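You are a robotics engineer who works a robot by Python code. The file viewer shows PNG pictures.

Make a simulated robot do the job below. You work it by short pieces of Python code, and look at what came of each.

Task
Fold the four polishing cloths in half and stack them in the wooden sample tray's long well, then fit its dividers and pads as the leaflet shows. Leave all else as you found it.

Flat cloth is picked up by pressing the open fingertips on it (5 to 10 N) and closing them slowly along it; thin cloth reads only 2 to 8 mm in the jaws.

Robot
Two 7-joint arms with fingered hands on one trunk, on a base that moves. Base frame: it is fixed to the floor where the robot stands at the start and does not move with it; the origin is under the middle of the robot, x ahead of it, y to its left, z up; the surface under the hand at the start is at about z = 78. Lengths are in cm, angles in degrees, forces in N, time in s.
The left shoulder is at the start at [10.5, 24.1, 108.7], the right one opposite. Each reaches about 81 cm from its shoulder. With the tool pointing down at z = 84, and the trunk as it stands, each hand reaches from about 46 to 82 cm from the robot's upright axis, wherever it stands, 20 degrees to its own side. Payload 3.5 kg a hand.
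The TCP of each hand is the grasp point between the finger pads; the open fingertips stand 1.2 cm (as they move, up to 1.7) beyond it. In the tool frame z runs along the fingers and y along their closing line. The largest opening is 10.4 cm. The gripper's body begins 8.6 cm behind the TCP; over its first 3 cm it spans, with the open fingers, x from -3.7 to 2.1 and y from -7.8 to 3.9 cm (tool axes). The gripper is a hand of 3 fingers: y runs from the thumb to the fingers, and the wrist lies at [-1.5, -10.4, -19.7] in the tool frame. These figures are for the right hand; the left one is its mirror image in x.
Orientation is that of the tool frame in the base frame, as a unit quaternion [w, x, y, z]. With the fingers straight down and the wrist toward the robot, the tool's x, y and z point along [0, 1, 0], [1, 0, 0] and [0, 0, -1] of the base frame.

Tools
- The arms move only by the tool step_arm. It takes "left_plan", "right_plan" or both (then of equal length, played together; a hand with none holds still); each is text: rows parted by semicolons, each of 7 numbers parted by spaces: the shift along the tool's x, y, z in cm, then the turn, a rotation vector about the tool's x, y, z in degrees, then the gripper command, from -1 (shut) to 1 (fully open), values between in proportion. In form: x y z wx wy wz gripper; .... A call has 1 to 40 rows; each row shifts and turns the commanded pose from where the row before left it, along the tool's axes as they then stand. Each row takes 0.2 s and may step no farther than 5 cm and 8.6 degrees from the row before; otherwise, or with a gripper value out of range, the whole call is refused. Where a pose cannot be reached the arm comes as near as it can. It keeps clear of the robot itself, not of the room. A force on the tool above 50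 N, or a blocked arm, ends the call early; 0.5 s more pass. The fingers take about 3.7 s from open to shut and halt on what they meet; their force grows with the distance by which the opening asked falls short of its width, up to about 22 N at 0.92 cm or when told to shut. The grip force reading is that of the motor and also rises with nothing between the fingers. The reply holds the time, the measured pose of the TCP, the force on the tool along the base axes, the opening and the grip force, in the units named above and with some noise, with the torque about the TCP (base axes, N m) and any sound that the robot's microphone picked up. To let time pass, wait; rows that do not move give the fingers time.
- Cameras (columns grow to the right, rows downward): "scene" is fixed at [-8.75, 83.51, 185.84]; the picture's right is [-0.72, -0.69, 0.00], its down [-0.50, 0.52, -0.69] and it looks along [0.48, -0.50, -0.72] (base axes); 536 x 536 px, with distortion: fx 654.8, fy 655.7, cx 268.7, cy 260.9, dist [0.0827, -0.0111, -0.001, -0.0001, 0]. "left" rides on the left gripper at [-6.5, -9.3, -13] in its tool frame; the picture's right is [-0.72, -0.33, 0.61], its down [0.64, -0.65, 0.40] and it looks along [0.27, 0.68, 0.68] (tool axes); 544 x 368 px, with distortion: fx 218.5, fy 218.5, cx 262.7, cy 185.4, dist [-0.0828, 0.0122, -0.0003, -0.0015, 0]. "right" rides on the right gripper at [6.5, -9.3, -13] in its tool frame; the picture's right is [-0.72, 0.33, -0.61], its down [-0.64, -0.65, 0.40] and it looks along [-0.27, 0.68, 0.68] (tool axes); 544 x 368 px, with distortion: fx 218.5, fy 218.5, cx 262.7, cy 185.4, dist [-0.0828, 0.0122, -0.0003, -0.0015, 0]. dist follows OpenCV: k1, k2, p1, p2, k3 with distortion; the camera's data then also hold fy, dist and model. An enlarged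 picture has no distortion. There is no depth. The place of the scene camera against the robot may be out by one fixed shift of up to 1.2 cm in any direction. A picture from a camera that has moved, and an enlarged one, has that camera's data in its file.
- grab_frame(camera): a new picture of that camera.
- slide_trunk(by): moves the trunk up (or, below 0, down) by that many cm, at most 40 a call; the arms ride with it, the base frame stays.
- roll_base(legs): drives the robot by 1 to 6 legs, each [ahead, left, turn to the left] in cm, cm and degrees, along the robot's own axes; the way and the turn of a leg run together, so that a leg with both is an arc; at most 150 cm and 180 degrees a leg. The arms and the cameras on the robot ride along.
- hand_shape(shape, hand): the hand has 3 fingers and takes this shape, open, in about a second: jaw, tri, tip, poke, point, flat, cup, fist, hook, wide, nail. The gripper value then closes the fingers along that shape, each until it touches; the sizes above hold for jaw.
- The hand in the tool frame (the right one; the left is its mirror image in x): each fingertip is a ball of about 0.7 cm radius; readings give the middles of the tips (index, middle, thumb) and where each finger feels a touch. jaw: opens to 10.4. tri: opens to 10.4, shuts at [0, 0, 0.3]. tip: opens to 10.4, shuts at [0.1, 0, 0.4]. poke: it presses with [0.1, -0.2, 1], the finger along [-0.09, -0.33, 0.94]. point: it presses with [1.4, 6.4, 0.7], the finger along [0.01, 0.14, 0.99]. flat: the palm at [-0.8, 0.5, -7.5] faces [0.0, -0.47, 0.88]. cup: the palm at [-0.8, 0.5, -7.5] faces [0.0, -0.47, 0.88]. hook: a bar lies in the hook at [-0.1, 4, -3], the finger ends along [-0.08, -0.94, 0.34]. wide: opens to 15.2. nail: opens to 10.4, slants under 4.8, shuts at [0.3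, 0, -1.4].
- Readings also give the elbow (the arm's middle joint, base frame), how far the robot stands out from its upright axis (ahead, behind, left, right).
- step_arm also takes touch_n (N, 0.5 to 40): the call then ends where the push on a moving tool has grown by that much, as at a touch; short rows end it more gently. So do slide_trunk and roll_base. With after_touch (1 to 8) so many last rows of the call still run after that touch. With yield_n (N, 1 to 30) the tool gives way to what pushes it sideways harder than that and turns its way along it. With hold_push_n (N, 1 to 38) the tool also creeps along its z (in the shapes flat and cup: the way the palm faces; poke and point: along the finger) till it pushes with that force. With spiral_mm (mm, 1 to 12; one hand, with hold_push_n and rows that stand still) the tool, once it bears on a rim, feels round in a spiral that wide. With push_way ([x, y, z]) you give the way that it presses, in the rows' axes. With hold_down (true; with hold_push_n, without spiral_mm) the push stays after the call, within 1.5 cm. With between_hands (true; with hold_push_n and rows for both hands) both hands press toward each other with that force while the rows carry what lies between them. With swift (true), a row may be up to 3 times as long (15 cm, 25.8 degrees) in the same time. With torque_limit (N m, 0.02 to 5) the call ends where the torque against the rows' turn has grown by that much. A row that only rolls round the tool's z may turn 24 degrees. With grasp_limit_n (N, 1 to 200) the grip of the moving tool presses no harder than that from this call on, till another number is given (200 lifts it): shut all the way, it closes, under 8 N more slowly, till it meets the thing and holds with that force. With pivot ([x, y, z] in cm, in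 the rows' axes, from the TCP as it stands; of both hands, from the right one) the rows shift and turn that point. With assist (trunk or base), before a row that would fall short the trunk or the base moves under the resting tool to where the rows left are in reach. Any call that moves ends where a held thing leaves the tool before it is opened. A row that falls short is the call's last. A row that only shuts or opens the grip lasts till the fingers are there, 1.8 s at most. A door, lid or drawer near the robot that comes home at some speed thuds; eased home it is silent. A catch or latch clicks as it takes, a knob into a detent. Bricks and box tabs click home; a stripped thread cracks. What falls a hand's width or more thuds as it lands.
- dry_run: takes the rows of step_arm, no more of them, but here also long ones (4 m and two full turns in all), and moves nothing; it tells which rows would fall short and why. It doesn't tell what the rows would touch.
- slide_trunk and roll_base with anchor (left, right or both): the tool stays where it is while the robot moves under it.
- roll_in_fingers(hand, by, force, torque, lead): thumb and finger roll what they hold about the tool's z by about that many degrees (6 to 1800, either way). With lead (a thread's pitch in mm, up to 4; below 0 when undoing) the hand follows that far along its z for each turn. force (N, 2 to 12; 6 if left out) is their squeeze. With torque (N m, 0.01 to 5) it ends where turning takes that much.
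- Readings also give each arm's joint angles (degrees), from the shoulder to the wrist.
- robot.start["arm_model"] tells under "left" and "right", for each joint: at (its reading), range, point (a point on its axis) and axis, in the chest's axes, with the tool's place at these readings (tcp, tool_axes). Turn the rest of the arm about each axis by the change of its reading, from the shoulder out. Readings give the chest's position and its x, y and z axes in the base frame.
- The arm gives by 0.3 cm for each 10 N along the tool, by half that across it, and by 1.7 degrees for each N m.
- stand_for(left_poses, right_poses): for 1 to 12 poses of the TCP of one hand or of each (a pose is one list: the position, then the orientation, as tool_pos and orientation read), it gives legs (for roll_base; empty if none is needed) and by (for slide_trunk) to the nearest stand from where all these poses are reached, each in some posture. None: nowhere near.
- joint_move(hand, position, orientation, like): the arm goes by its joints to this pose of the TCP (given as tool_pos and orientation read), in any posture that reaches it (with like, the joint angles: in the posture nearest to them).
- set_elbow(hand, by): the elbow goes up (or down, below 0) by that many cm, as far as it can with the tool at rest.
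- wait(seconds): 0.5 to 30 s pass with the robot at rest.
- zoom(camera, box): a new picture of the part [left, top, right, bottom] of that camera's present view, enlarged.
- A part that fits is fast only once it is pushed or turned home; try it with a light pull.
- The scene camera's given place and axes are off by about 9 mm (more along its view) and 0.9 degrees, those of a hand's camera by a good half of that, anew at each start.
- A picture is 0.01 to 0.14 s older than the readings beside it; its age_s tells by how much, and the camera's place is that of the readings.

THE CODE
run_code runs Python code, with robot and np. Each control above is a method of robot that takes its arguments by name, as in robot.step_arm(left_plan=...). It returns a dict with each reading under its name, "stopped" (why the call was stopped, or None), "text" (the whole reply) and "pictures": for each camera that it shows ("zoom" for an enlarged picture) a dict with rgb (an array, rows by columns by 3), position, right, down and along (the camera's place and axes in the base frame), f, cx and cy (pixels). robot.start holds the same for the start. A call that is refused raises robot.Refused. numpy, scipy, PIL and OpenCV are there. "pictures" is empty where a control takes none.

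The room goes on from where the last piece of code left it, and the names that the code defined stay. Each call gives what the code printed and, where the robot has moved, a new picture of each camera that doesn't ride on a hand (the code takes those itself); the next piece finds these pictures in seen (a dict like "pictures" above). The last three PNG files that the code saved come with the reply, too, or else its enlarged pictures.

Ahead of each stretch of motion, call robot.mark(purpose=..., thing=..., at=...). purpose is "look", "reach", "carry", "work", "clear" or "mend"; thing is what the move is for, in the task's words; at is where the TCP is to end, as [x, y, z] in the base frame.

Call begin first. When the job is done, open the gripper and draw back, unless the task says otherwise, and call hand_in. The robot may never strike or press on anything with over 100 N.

Request:
begin()

```text
The code runs in /workdir/runs/start0.
t: 0.0
left_tool_pos: [56.74, 1.11, 100.97]
left_orientation: [0.0, 0.707, 0.707, 0.001]
left_ft_force: [0.0, 0.0, 0.0]
left_ft_torque: [0.0, 0.0, 0.0]
left_grip_width: 10.36
left_finger_force: 0.0
left_shape: jaw
left_fingertips: [[-0.59, 5.84, 0.24], [1.13, 5.89, 0.39], [-0.02, -5.84, 0.28]]
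left_joint angles: [111.0, 14.4, -76.3, 95.1, 61.6, -97.4, 75.3]
left_elbow: [40.1, 28.8, 113.2]
right_tool_pos: [41.84, -37.39, 103.03]
right_orientation: [0.0, 0.707, 0.707, 0.0]
right_ft_force: [0.0, 0.0, 0.0]
right_ft_torque: [0.0, 0.0, 0.0]
right_grip_width: 10.36
right_finger_force: 0.0
right_shape: jaw
right_fingertips: [[0.67, 5.78, 0.26], [-1.12, 5.85, 0.41], [0.07, -5.91, 0.2]]
right_joint angles: [13.4, 86.5, 35.8, 131.3, -93.1, 90.6, -140.8]
right_elbow: [12.8, -54.3, 108.5]
trunk travel left (down, up): [-18.6, 56.8]
robot x, y, heading: [-0.12, 0.27, -0.1]
stands out: [64.0, 24.0, 35.0, 61.0]
chest position: [8.53, -0.0, 109.17]
chest axes: [[0.9715, 0.0, -0.237], [0.0, 1.0, 0.0], [0.237, 0.0, 0.9715]]
at 0 s; pictures: scene
```

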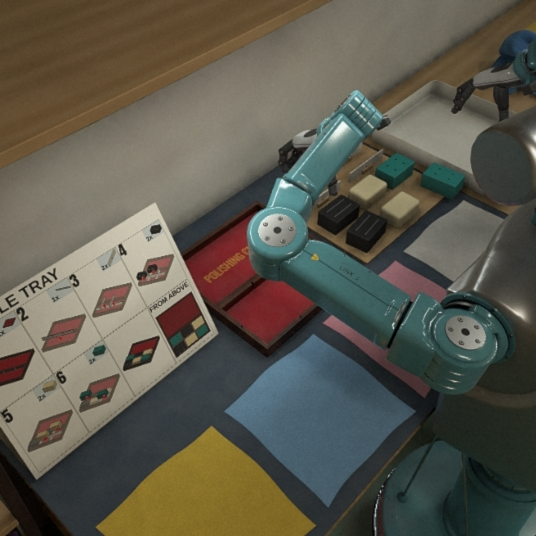

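```python
from PIL import Image
import cv2, json
print(robot.start.keys())
print({k:(v if k!='pictures' else None) for k,v in robot.start.items() if k not in ('text','pictures')})
def save(p,name,scale=1):
    im=Image.fromarray(np.asarray(p['rgb']).astype(np.uint8))
    if scale!=1: im=im.resize((int(im.width*scale),int(im.height*scale)),Image.LANCZOS)
    im.save(name)
r=robot.zoom(camera='scene',box=[0,190,230,490])
print(r['pictures'].keys(), {k:v for k,v in r['pictures']['zoom'].items() if k!='rgb'}, r['pictures']['zoom']['rgb'].shape)
save(r['pictures']['zoom'],'z1.png')
l=robot.grab_frame(camera='left'); save(l['pictures']['left'],'l.png',2)
rr=robot.grab_frame(camera='right'); save(rr['pictures']['right'],'r.png',2)
print({k:v for k,v in l['pictures']['left'].items() if k!='rgb'})
```

```text
dict_keys(['stopped', 'text', 't', 'left_tool_pos', 'left_orientation', 'left_ft_force', 'left_ft_torque', 'left_grip_width', 'left_finger_force', 'left_shape', 'left_fingertips', 'left_joint angles', 'left_elbow', 'right_tool_pos', 'right_orientation', 'right_ft_force', 'right_ft_torque', 'right_grip_width', 'right_finger_force', 'right_shape', 'right_fingertips', 'right_joint angles', 'right_elbow', 'trunk travel left (down, up)', 'robot x, y, heading', 'stands out', 'chest position', 'chest axes', 'pictures', 'arm_model'])
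{'stopped': None, 't': 0.0, 'left_tool_pos': [56.74, 1.11, 100.97], 'left_orientation': [0.0, 0.707, 0.707, 0.001], 'left_ft_force': [0.0, 0.0, 0.0], 'left_ft_torque': [0.0, 0.0, 0.0], 'left_grip_width': 10.36, 'left_finger_force': 0.0, 'left_shape': 'jaw', 'left_fingertips': [[-0.59, 5.84, 0.24], [1.13, 5.89, 0.39], [-0.02, -5.84, 0.28]], 'left_joint angles': [111.0, 14.4, -76.3, 95.1, 61.6, -97.4, 75.3], 'left_elbow': [40.1, 28.8, 113.2], 'right_tool_pos': [41.84, -37.39, 103.03], 'right_orientation': [0.0, 0.707, 0.707, 0.0], 'right_ft_force': [0.0, 0.0, 0.0], 'right_ft_torque': [0.0, 0.0, 0.0], 'right_grip_width': 10.36, 'right_finger_force': 0.0, 'right_shape': 'jaw', 'right_fingertips': [[0.67, 5.78, 0.26], [-1.12, 5.85, 0.41], [0.07, -5.91, 0.2]], 'right_joint angles': [13.4, 86.5, 35.8, 131.3, -93.1, 90.6, -140.8], 'right_elbow': [12.8, -54.3, 108.5], 'trunk travel left (down, up)': [-18.6, 56.8], 'robot x, y, heading': [-0.12, 0.27, -0.1], 'stands out': [64.0, 24.0, 35.0, 61.0], 'chest position': [8.53, -0.0, 109.17], 'chest axes': [[0.9715, 0.0, -0.237], [0.0, 1.0, 0.0], [0.237, 0.0, 0.9715]], 'arm_model': {'left': {'at': [111.05, 14.38, -76.29, 95.11, 61.64, -97.43, 75.3], 'range': [[-66.0, 170.0], [-23.0, 147.0], [-147.0, 147.0], [2.0, 144.0], [-164.0, 164.0], [-115.0, 115.0], [-172.0, 172.0]], 'point': [[2.0, 17.35, 0.0], [2.0, 24.05, 0.0], [10.18, 26.3, 3.15], [29.67, 28.84, 11.38], [32.82, 20.76, 14.91], [33.93, 2.6, 20.12], [38.2, 2.6, 16.65]], 'axis': [[0.0, -1.0, 0.0], [-0.3592, 0.0, 0.9333], [-0.904, -0.2483, -0.3479], [0.4039, -0.2295, -0.8856], [-0.059, 0.9595, -0.2756], [-0.6115, -0.253, -0.7497], [-0.7748, -0.0009, 0.6322]], 'slides': [False, False, False, False, False, False, False], 'tcp': [48.78, 1.11, 3.46], 'tool_axes': [[-0.0002, 1.0, 0.0012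], [0.9712, -0.0001, 0.2383], [0.2383, 0.0012, -0.9712]]}, 'right': {'at': [13.41, 86.53, 35.81, 131.27, -93.11, 90.64, -140.83], 'range': [[-66.0, 170.0], [-23.0, 147.0], [-147.0, 147.0], [2.0, 144.0], [-164.0, 164.0], [-115.0, 115.0], [-172.0, 172.0]], 'point': [[2.0, -17.35, 0.0], [2.0, -24.05, 0.0], [2.13, -33.08, -0.53], [4.3, -54.26, 0.4], [9.86, -50.85, 7.11], [18.98, -38.89, 18.61], [23.24, -38.9, 15.13]], 'axis': [[0.0, -1.0, 0.0], [-0.9727, 0.0, -0.232], [0.0141, -0.9982, -0.0589], [-0.757, -0.0491, 0.6516], [0.4818, 0.6317, 0.6073], [-0.3997, 0.7752, -0.4892], [0.7744, -0.0001, -0.6327]], 'slides': [False, False, False, False, False, False, False], 'tcp': [33.81, -37.39, 1.93], 'tool_axes': [[0.0, 1.0, -0.0001], [0.9714, 0.0001, 0.2377], [0.2377, -0.0001, -0.9714]]}}}
dict_keys(['zoom']) {'position': array([ -8.75,  83.51, 185.84]), 'right': array([-0.7236, -0.6902,  0.    ]), 'down': array([-0.4971,  0.5211, -0.6937]), 'along': array([ 0.4789, -0.502 , -0.7202]), 'f': 1180.2, 'cx': 493.5, 'cy': 127.3, 'age_s': 0.104} (536, 536, 3)
{'position': array([ 47.44,  -5.37, 113.87]), 'right': array([-0.3248, -0.7189, -0.6146]), 'down': array([-0.6526,  0.6407, -0.4046]), 'along': array([ 0.6845,  0.2696, -0.6773]), 'f': 218.5, 'cx': 262.7, 'cy': 185.4, 'fy': 218.5, 'dist': array([-0.0828,  0.0122, -0.0003, -0.0015,  0.    ]), 'model': 'radial', 'age_s': 0.097}
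at 0 s; pictures: z1.png, l.png, r.png
```

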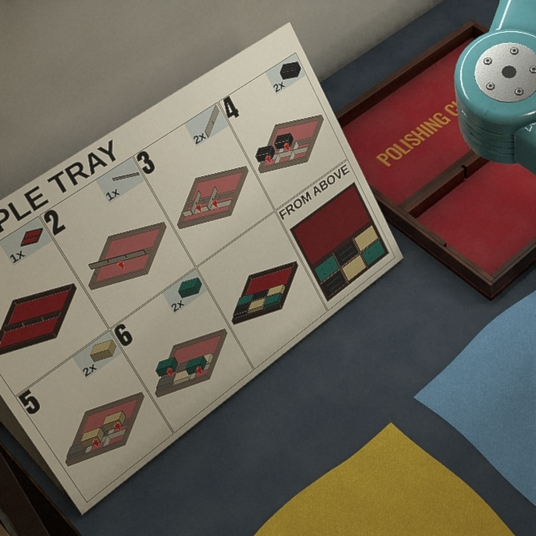

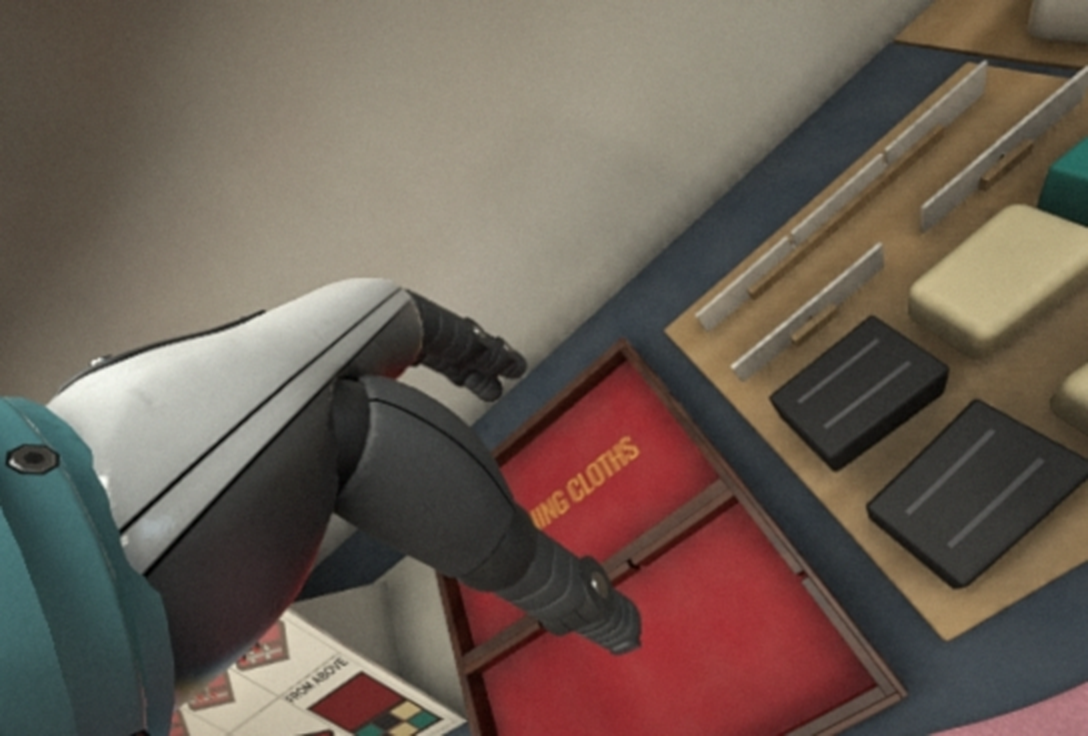

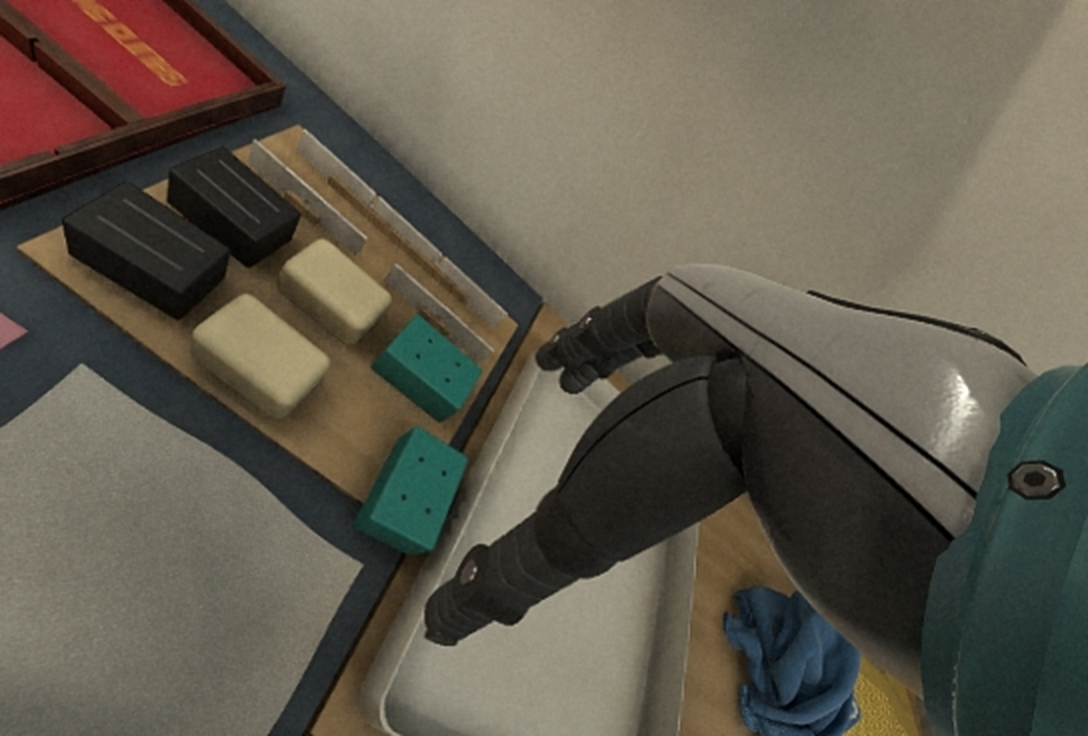

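```python
def zoom(cam,box,name,scale=2):
    r=robot.zoom(camera=cam,box=box); p=r['pictures']['zoom']; save(p,name,scale); return p
zoom('scene',[0,255,110,365],'z1.png')
zoom('scene',[90,205,200,315],'z2.png')
zoom('scene',[115,275,215,375],'z3.png')
```

```text
at 0 s; pictures: z1.png, z2.png, z3.png
```

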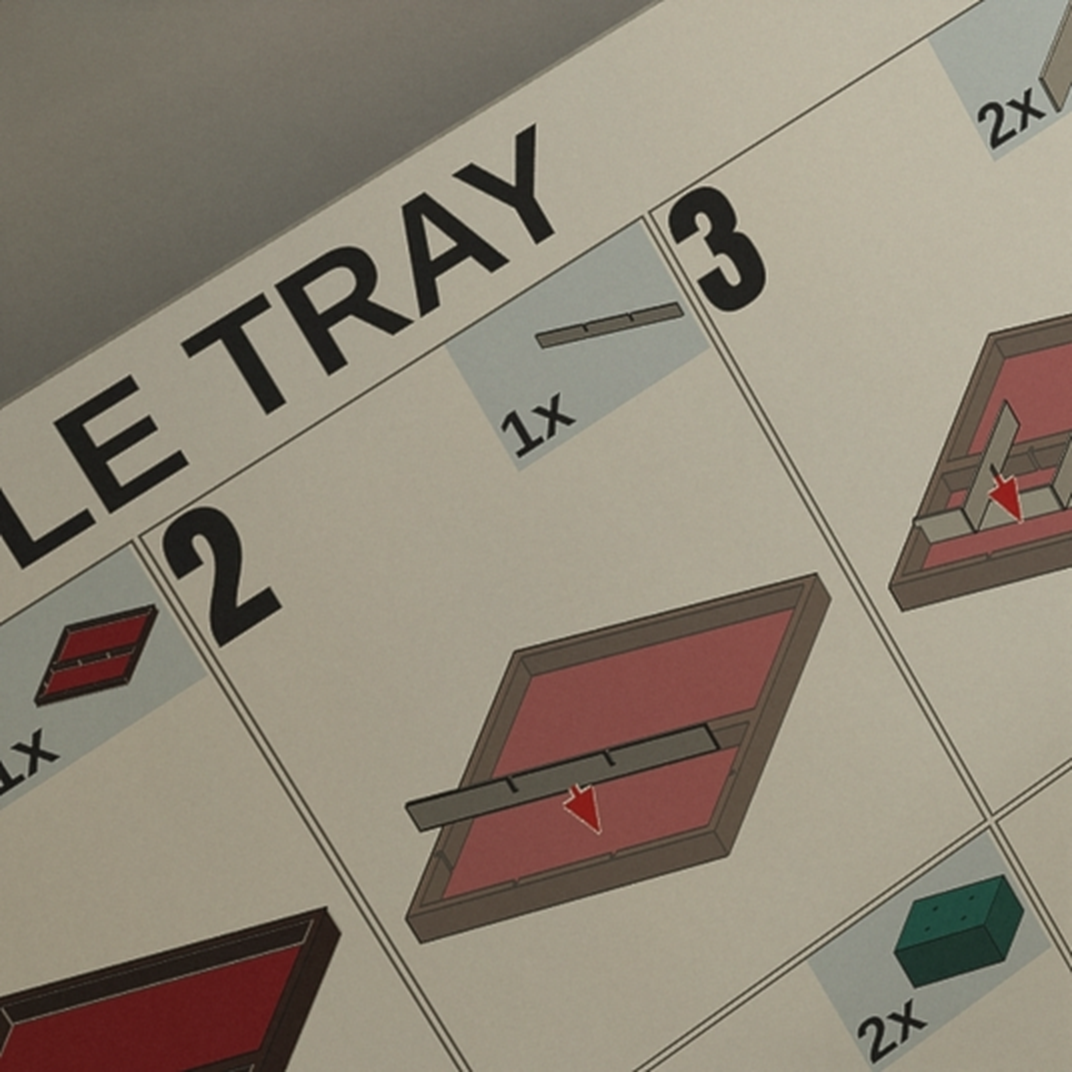

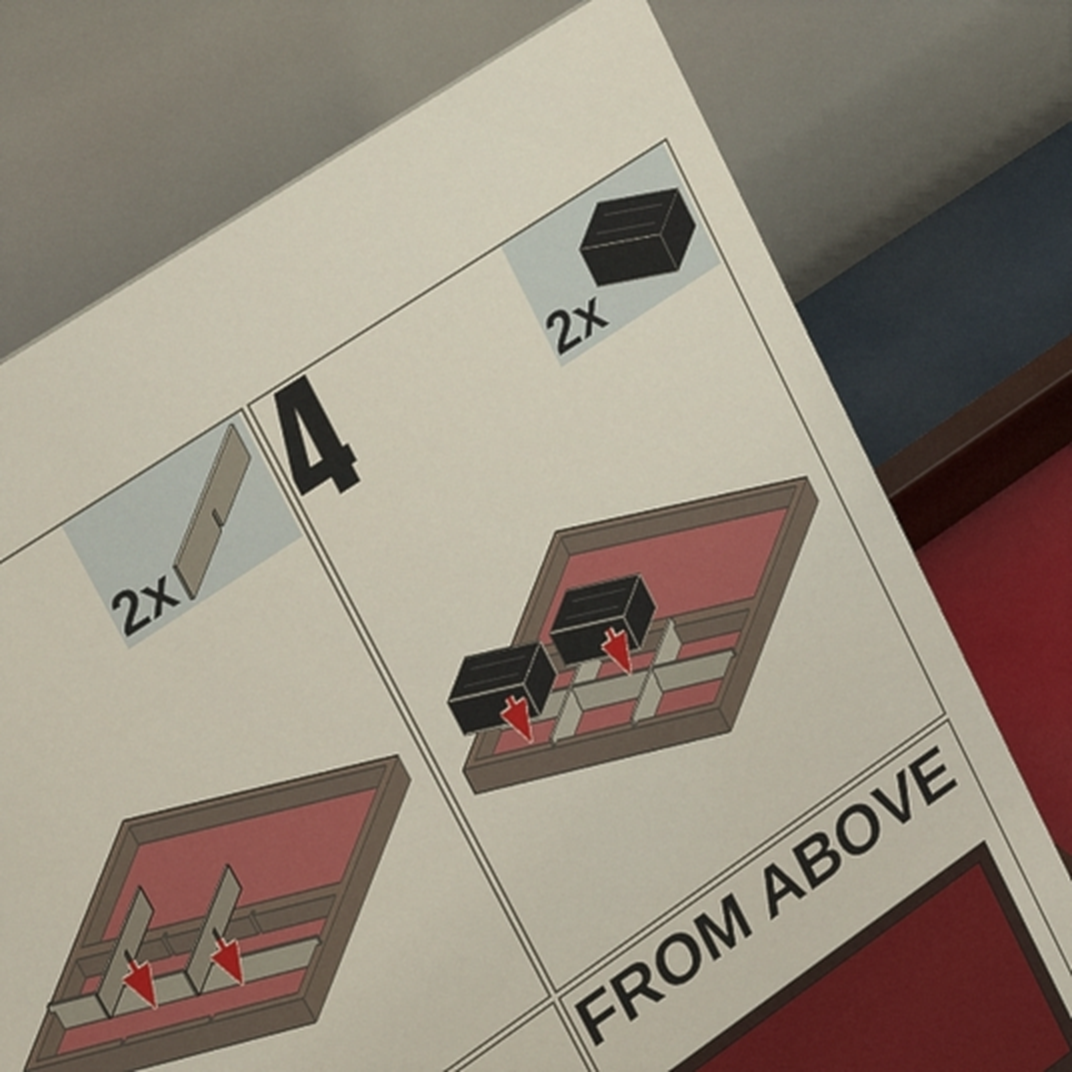

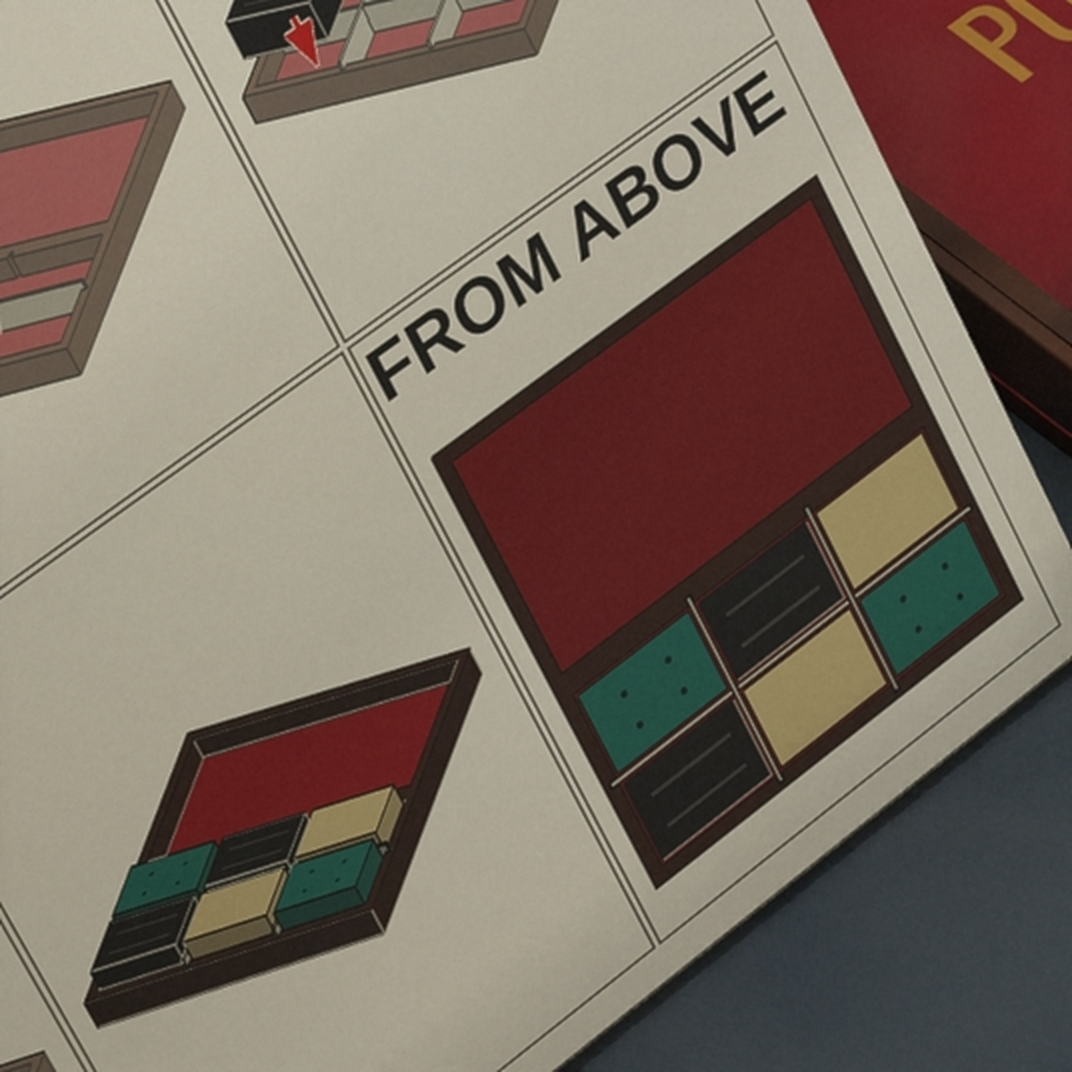

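```python
zoom('scene',[0,360,100,460],'z1.png')
zoom('scene',[55,330,155,430],'z2.png')
zoom('scene',[295,120,475,300],'z3.png')
```

```text
at 0 s; pictures: z1.png, z2.png, z3.png
```

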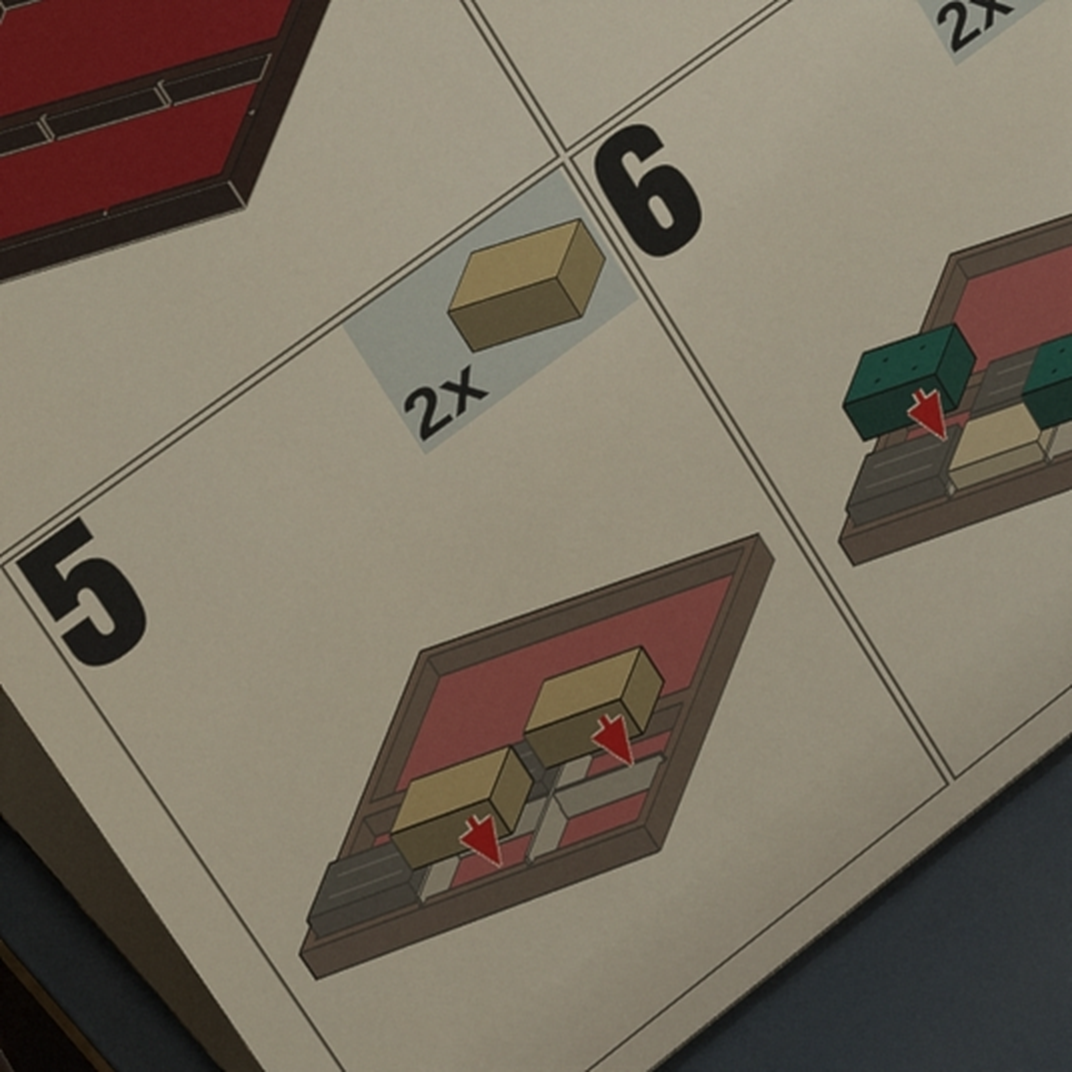

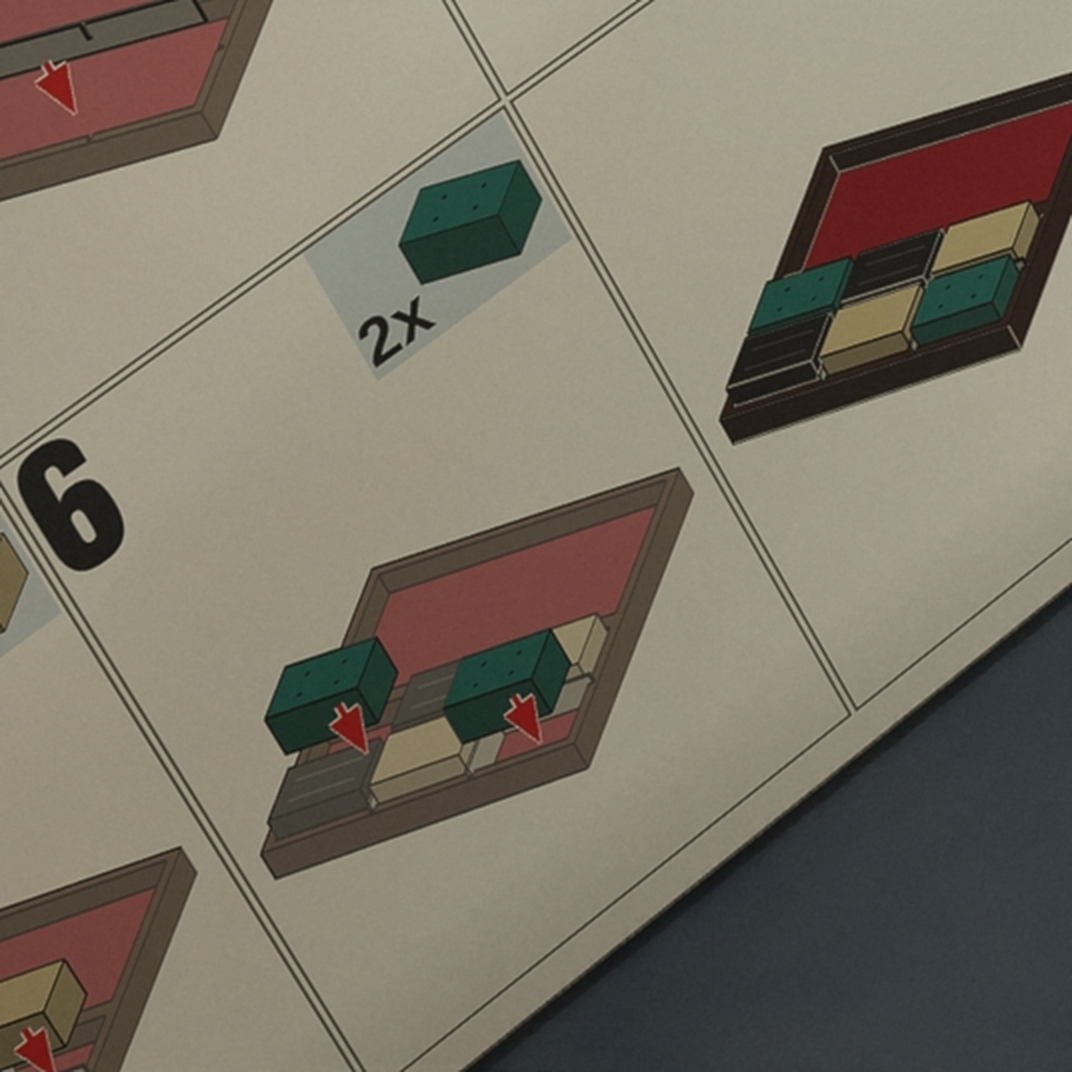

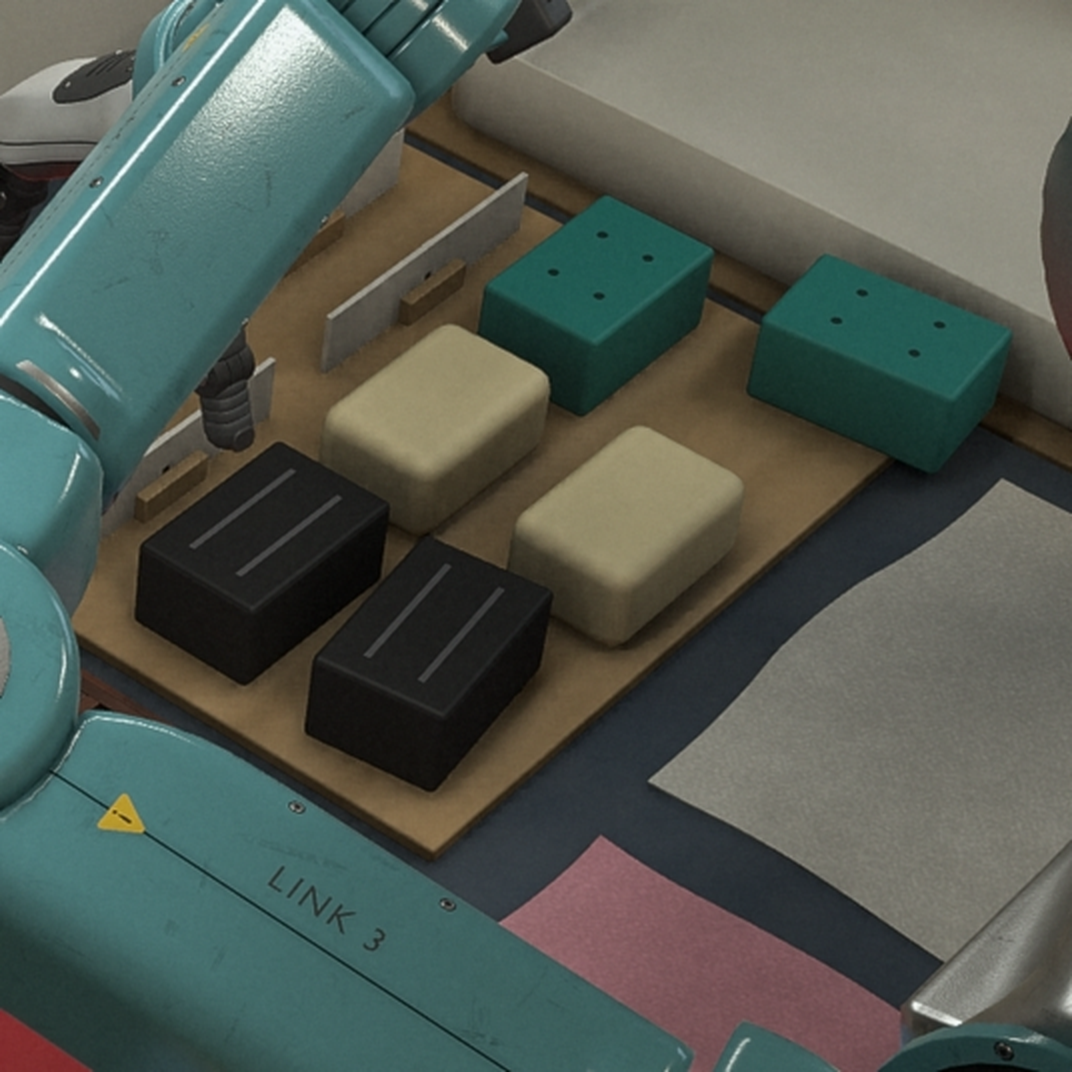

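```python
from scipy.spatial.transform import Rotation as Rot
def cam_axes(p):
    R=np.array([p['right'],p['down'],p['along']],float)
    return R,np.array(p['position'],float)
def proj(p,P):
    R,c=cam_axes(p); P=np.asarray(P,float)
    q=(P-c)@R.T
    x=q[...,0]/q[...,2]; y=q[...,1]/q[...,2]
    d=p.get('dist')
    if d is not None:
        k1,k2,p1,p2,k3=d; r2=x*x+y*y
        rad=1+k1*r2+k2*r2**2+k3*r2**3
        x,y=x*rad+2*p1*x*y+p2*(r2+2*x*x), y*rad+p1*(r2+2*y*y)+2*p2*x*y
    u=p['f']*x+p['cx']; v=p.get('fy',p['f'])*y+p['cy']
    u=np.where(q[...,2]>0,u,-1e4)
    return np.stack([u,v],-1)
def ray(p,uv):
    R,c=cam_axes(p)
    K=np.array([[p['f'],0,p['cx']],[0,p.get('fy',p['f']),p['cy']],[0,0,1]])
    d=p.get('dist')
    if d is None: n=np.array([(uv[0]-p['cx'])/p['f'],(uv[1]-p['cy'])/p['f']])
    else: n=cv2.undistortPointsIter(np.array([[uv]],float),K,np.array(d,float),None,None,(3,100,1e-9))[0,0]
    v=np.array([n[0],n[1],1])@R
    return c,v/np.linalg.norm(v)
def onz(p,uv,z):
    c,v=ray(p,uv); return c+v*(z-c[2])/v[2]
def tri(obs):
    A=np.zeros((3,3));b=np.zeros(3)
    rs=[ray(p,uv) for p,uv in obs]
    for c,v in rs:
        M=np.eye(3)-np.outer(v,v);A+=M;b+=M@c
    X=np.linalg.solve(A,b)
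    return X,[round(float(np.linalg.norm(np.cross(X-c,v))),2) for c,v in rs]
def ortho(p,xr,yr,z,s=10,name=None,grid=5,gain=1.0):
    # picture: up=+x, left=+y
    H=int((xr[1]-xr[0])*s);W=int((yr[1]-yr[0])*s)
    xs=xr[1]-(np.arange(H)+.5)/s; ys=yr[1]-(np.arange(W)+.5)/s
    X,Y=np.meshgrid(xs,ys,indexing='ij')
    uv=proj(p,np.stack([X,Y,np.full_like(X,z)],-1)).astype(np.float32)
    im=cv2.remap(np.asarray(p['rgb']).astype(np.uint8),uv[...,0],uv[...,1],cv2.INTER_CUBIC)
    if gain!=1: im=np.clip(255*(im/255.)**(1/gain),0,255).astype(np.uint8)
    if grid:
        im=im.copy(); ov=im.copy()
        for x in np.arange(np.ceil(xr[0]/grid)*grid,xr[1],grid):
            r=int(round((xr[1]-x)*s-.5)); cv2.line(ov,(0,r),(W,r),(255,255,255),1); cv2.putText(im,'%g'%x,(2,r-2),0,0.45,(255,255,0),1)
        for y in np.arange(np.ceil(yr[0]/grid)*grid,yr[1],grid):
            c=int(round((yr[1]-y)*s-.5)); cv2.line(ov,(c,0),(c,H),(255,255,255),1); cv2.putText(im,'%g'%y,(c+2,12),0,0.45,(255,255,0),1)
        im=cv2.addWeighted(im,0.8,ov,0.2,0)
    if name: Image.fromarray(im).save(name)
    return im
S0=robot.grab_frame(camera='scene')['pictures']['scene']
L0=l['pictures']['left'];R0=rr['pictures']['right']
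print({k:v for k,v in S0.items() if k!='rgb'})
ortho(S0,(10,90),(-55,80),78,9,'o1.png',gain=1.4)
ortho(L0,(30,85),(-40,35),78,14,'o2.png',gain=1.2)
ortho(R0,(15,85),(-55,20),78,14,'o3.png',gain=1.2)
```

```text
{'position': array([ -8.75,  83.51, 185.84]), 'right': array([-0.7236, -0.6902,  0.    ]), 'down': array([-0.4971,  0.5211, -0.6937]), 'along': array([ 0.4789, -0.502 , -0.7202]), 'f': 654.8, 'cx': 268.7, 'cy': 260.9, 'fy': 655.7, 'dist': array([ 0.0827, -0.0111, -0.001 , -0.0001,  0.    ]), 'model': 'radial', 'age_s': 0.104}
at 0 s; pictures: o1.png, o2.png, o3.png
```

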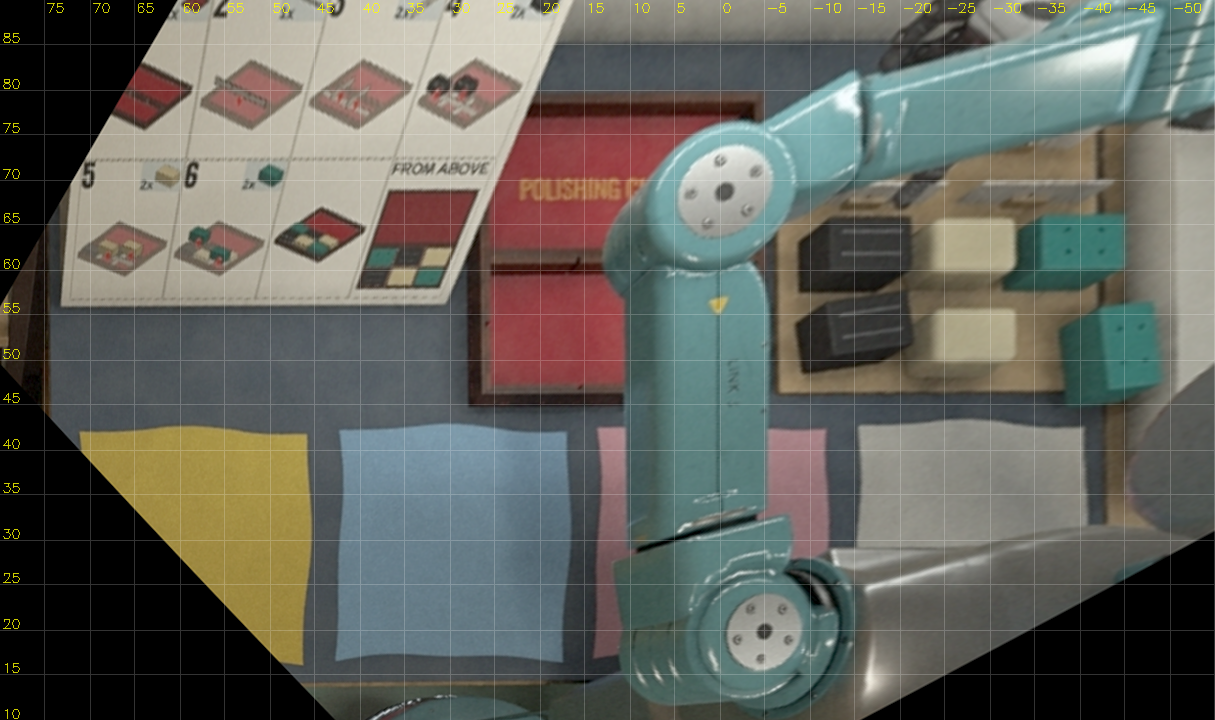

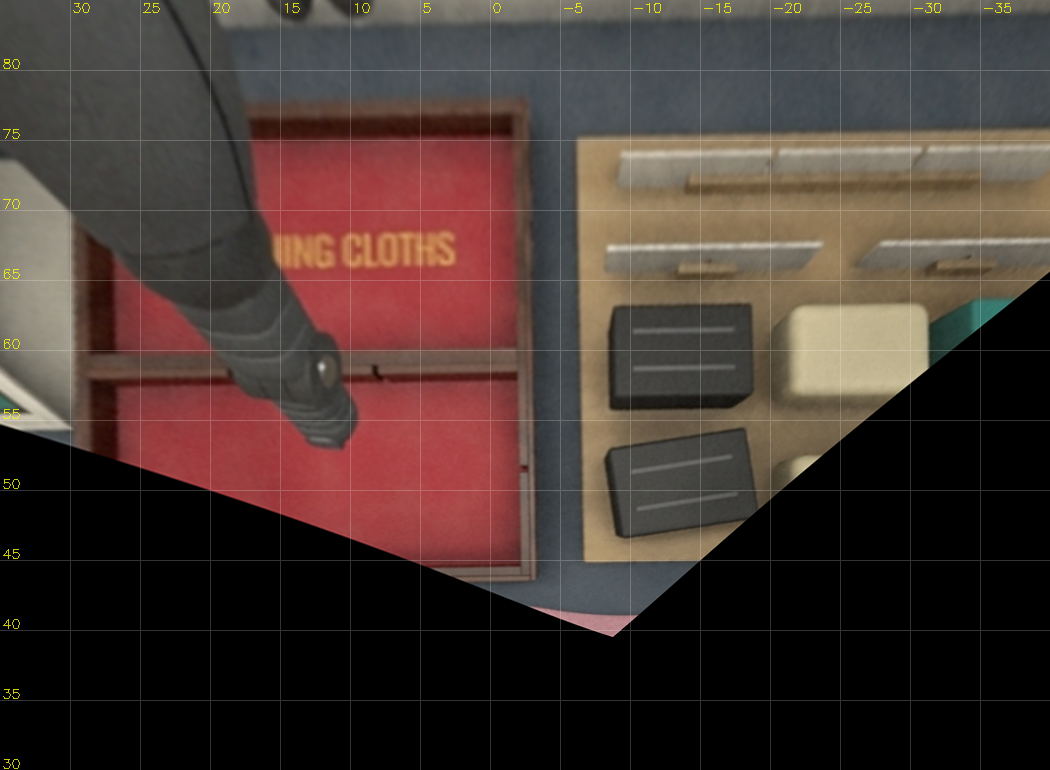

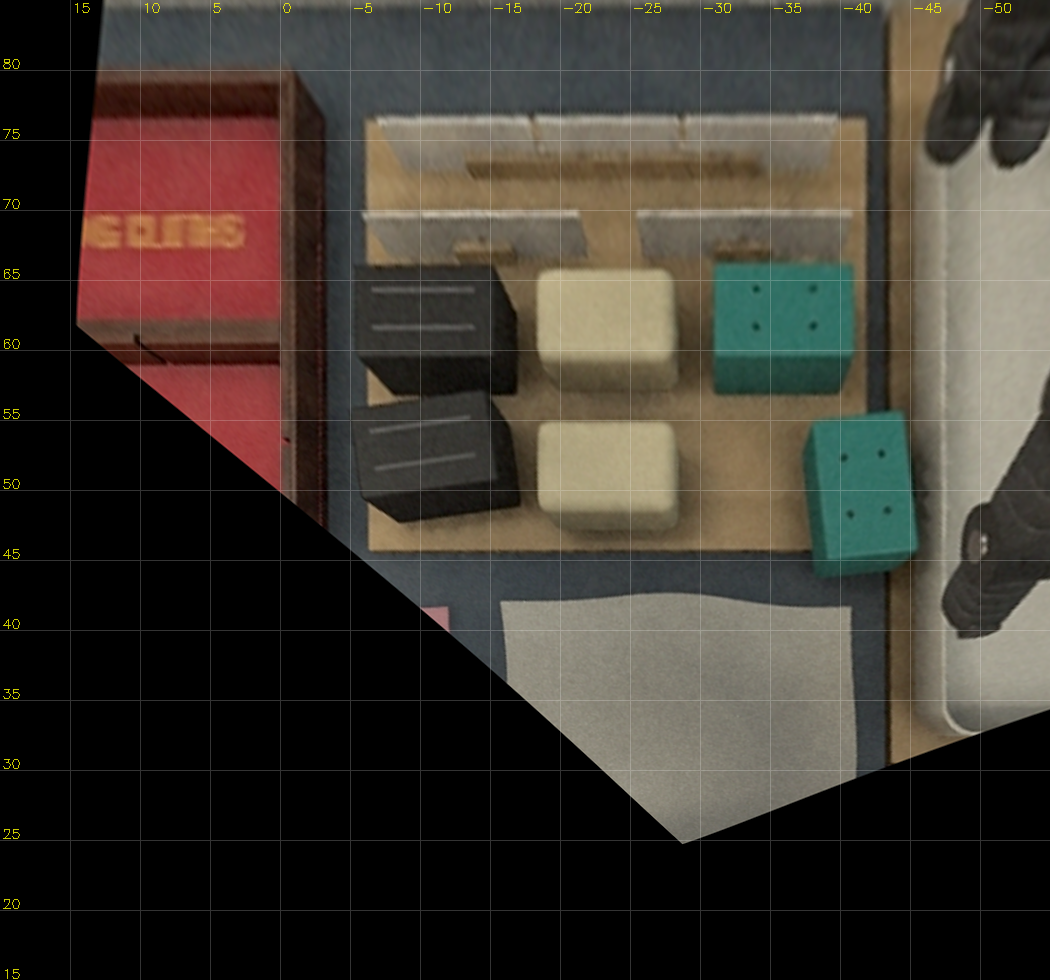

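```python
a=zoom('left',[290,160,470,340],'z1.png')
print(a['rgb'].shape,{k:v for k,v in a.items() if k!='rgb'})
b=zoom('left',[330,20,544,200],'z2.png')
c=zoom('right',[100,40,280,200],'z3.png')
print(b['rgb'].shape,c['rgb'].shape)
import time
```

```text
(371, 544, 3) {'position': array([ 47.44,  -5.37, 113.87]), 'right': array([-0.3248, -0.7189, -0.6146]), 'down': array([-0.6526,  0.6407, -0.4046]), 'along': array([ 0.6845,  0.2696, -0.6773]), 'f': 401.7, 'cx': 31.4, 'cy': 50.4, 'age_s': 0.097}
(371, 544, 3) (371, 544, 3)
at 0 s; pictures: z1.png, z2.png, z3.png
```

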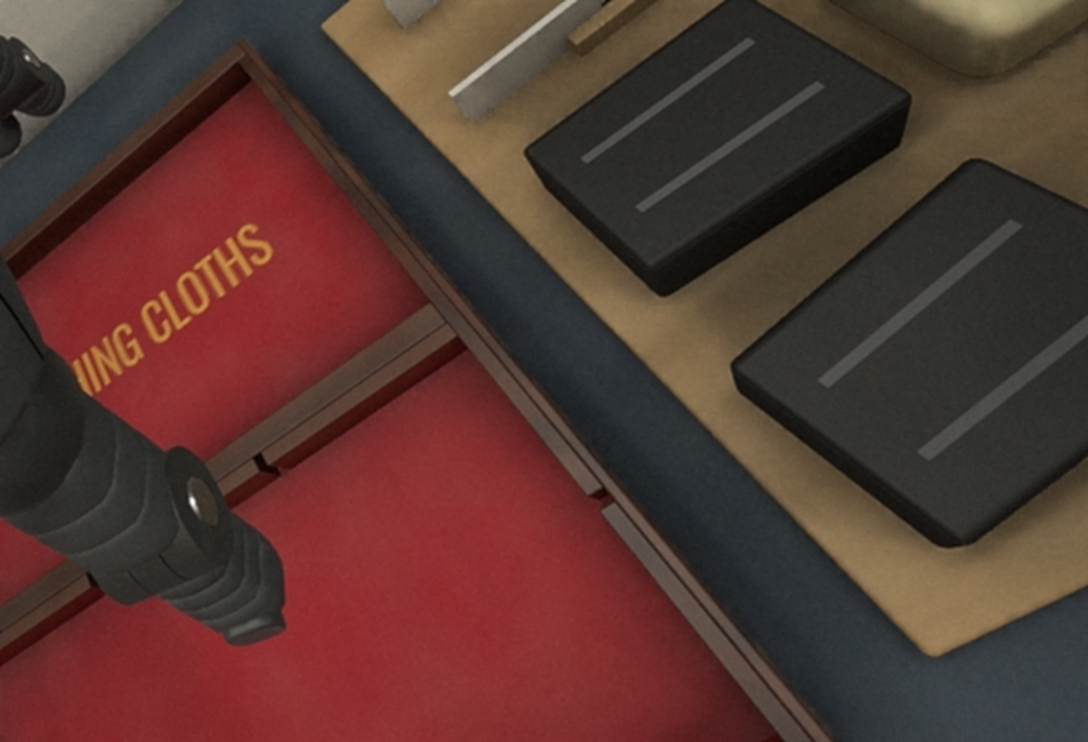

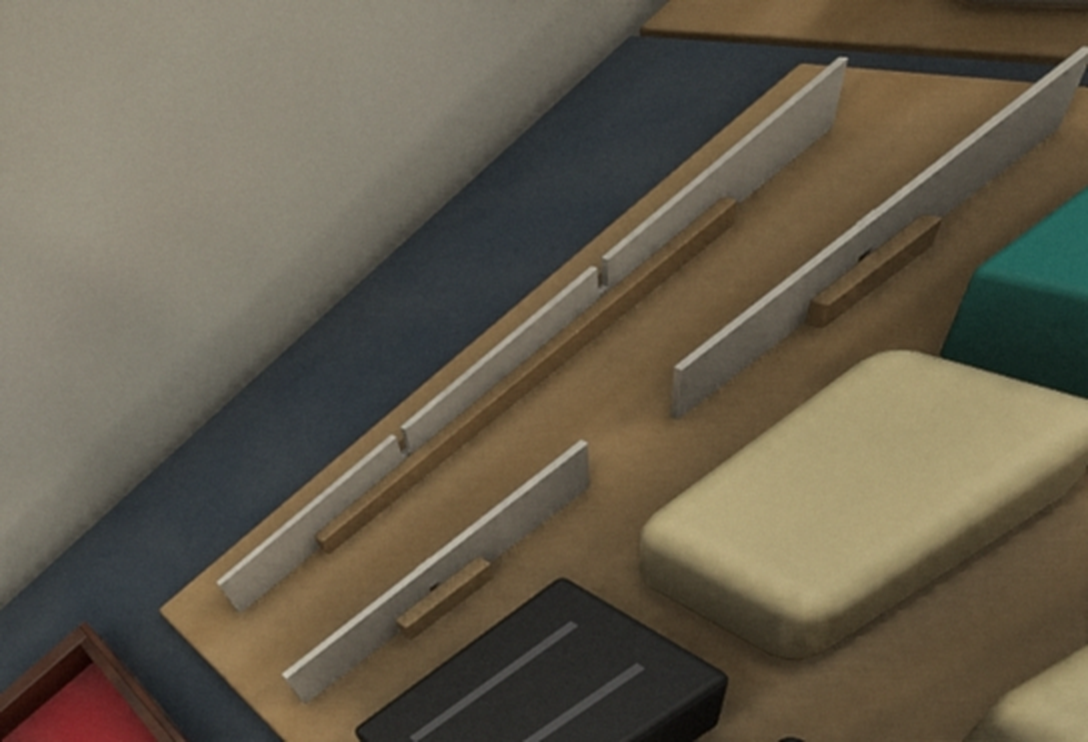

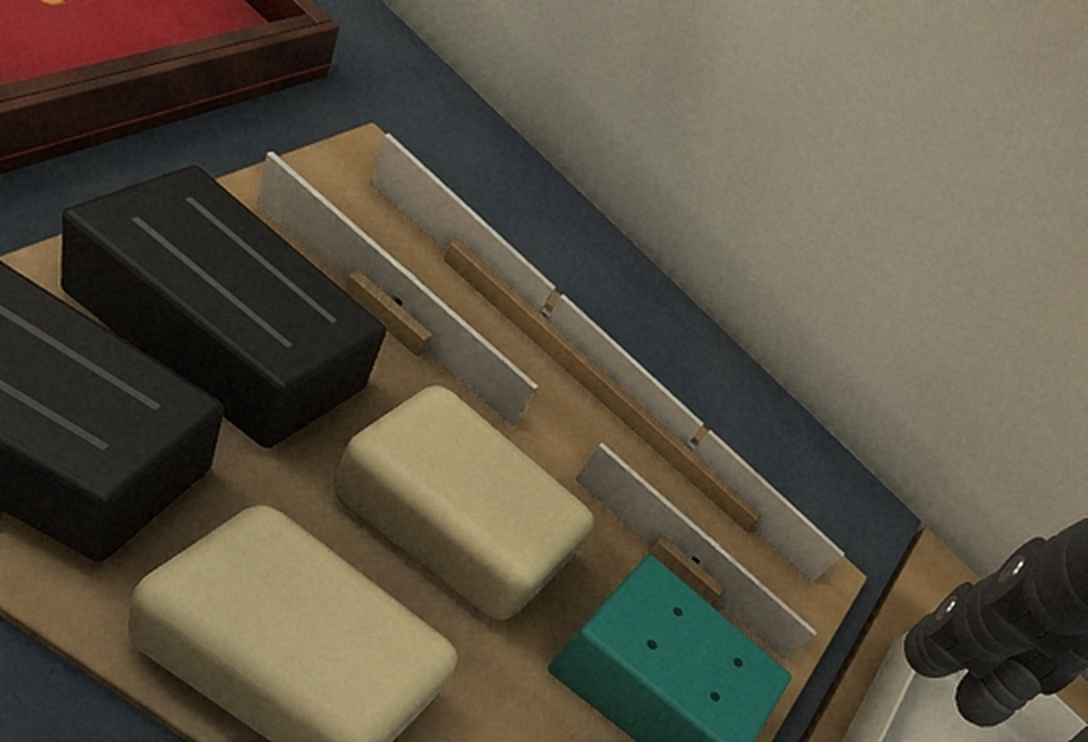

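```python
import pickle
def mosaic(cam,k=4,box=None):
    base=robot.grab_frame(camera=cam)['pictures'][cam]
    H,W=base['rgb'].shape[:2]
    if box is None: box=[0,0,W,H]
    tw,th=W/k,H/k
    nx=max(1,int(np.ceil((box[2]-box[0]-tw)/(tw*0.85)))+1); ny=max(1,int(np.ceil((box[3]-box[1]-th)/(th*0.85)))+1)
    tiles=[]
    for y0 in np.linspace(box[1],max(box[1],box[3]-th),ny):
        for x0 in np.linspace(box[0],max(box[0],box[2]-tw),nx):
            x0_=min(x0,W-tw);y0_=min(y0,H-th)
            tiles.append(robot.zoom(camera=cam,box=[int(x0_),int(y0_),int(x0_+tw),int(y0_+th)])['pictures']['zoom'])
    f=base['f']*k
    ext=[]
    for t in tiles:
        h,w=t['rgb'].shape[:2]
        ext.append([(0-t['cx'])/t['f'],(0-t['cy'])/t['f'],(w-1-t['cx'])/t['f'],(h-1-t['cy'])/t['f']])
    ext=np.array(ext); x0,y0=ext[:,0].min(),ext[:,1].min(); x1,y1=ext[:,2].max(),ext[:,3].max()
    Wm,Hm=int((x1-x0)*f)+1,int((y1-y0)*f)+1
    acc=np.zeros((Hm,Wm,3),np.float32);ws=np.zeros((Hm,Wm),np.float32)
    cx,cy=-x0*f,-y0*f
    for t in tiles:
        h,w=t['rgb'].shape[:2]; s=f/t['f']
        M=np.array([[s,0,cx-s*t['cx']],[0,s,cy-s*t['cy']]])
        wy=np.minimum(np.arange(h)+1,h-np.arange(h));wx=np.minimum(np.arange(w)+1,w-np.arange(w))
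        wt=np.minimum(np.minimum.outer(wy,wx),40).astype(np.float32)**2
        ww=cv2.warpAffine(wt,M,(Wm,Hm))
        acc+=cv2.warpAffine(t['rgb'].astype(np.float32),M,(Wm,Hm),flags=cv2.INTER_CUBIC,borderMode=cv2.BORDER_REPLICATE)*ww[...,None];ws+=ww
    im=np.clip(acc/np.maximum(ws,1e-6)[...,None],0,255).astype(np.uint8)
    t=tiles[0]
    return dict(rgb=im,position=t['position'],right=t['right'],down=t['down'],along=t['along'],f=f,cx=cx,cy=cy,cam=cam)
t0=time.time()
M={}
M['L0']=mosaic('left',4,[180,0,544,368]); print(time.time()-t0)
M['R0']=mosaic('right',4,[0,0,330,368]); print(time.time()-t0)
M['S0']=mosaic('scene',4); print(time.time()-t0)
for k in M: print(k,M[k]['rgb'].shape)
ortho(M['L0'],(42,80),(-42,30),80.5,18,'o1.png',gain=1.3)
ortho(M['R0'],(42,80),(-46,15),80.5,18,'o2.png',gain=1.3)
save(M['S0'],'o3.png',0.5)
```

```text
9.648231744766235
19.2999324798584
40.054779052734375
L0 (1730, 1688, 3)
R0 (1696, 1512, 3)
S0 (2123, 2125, 3)
at 0 s; pictures: o1.png, o2.png, o3.png
```

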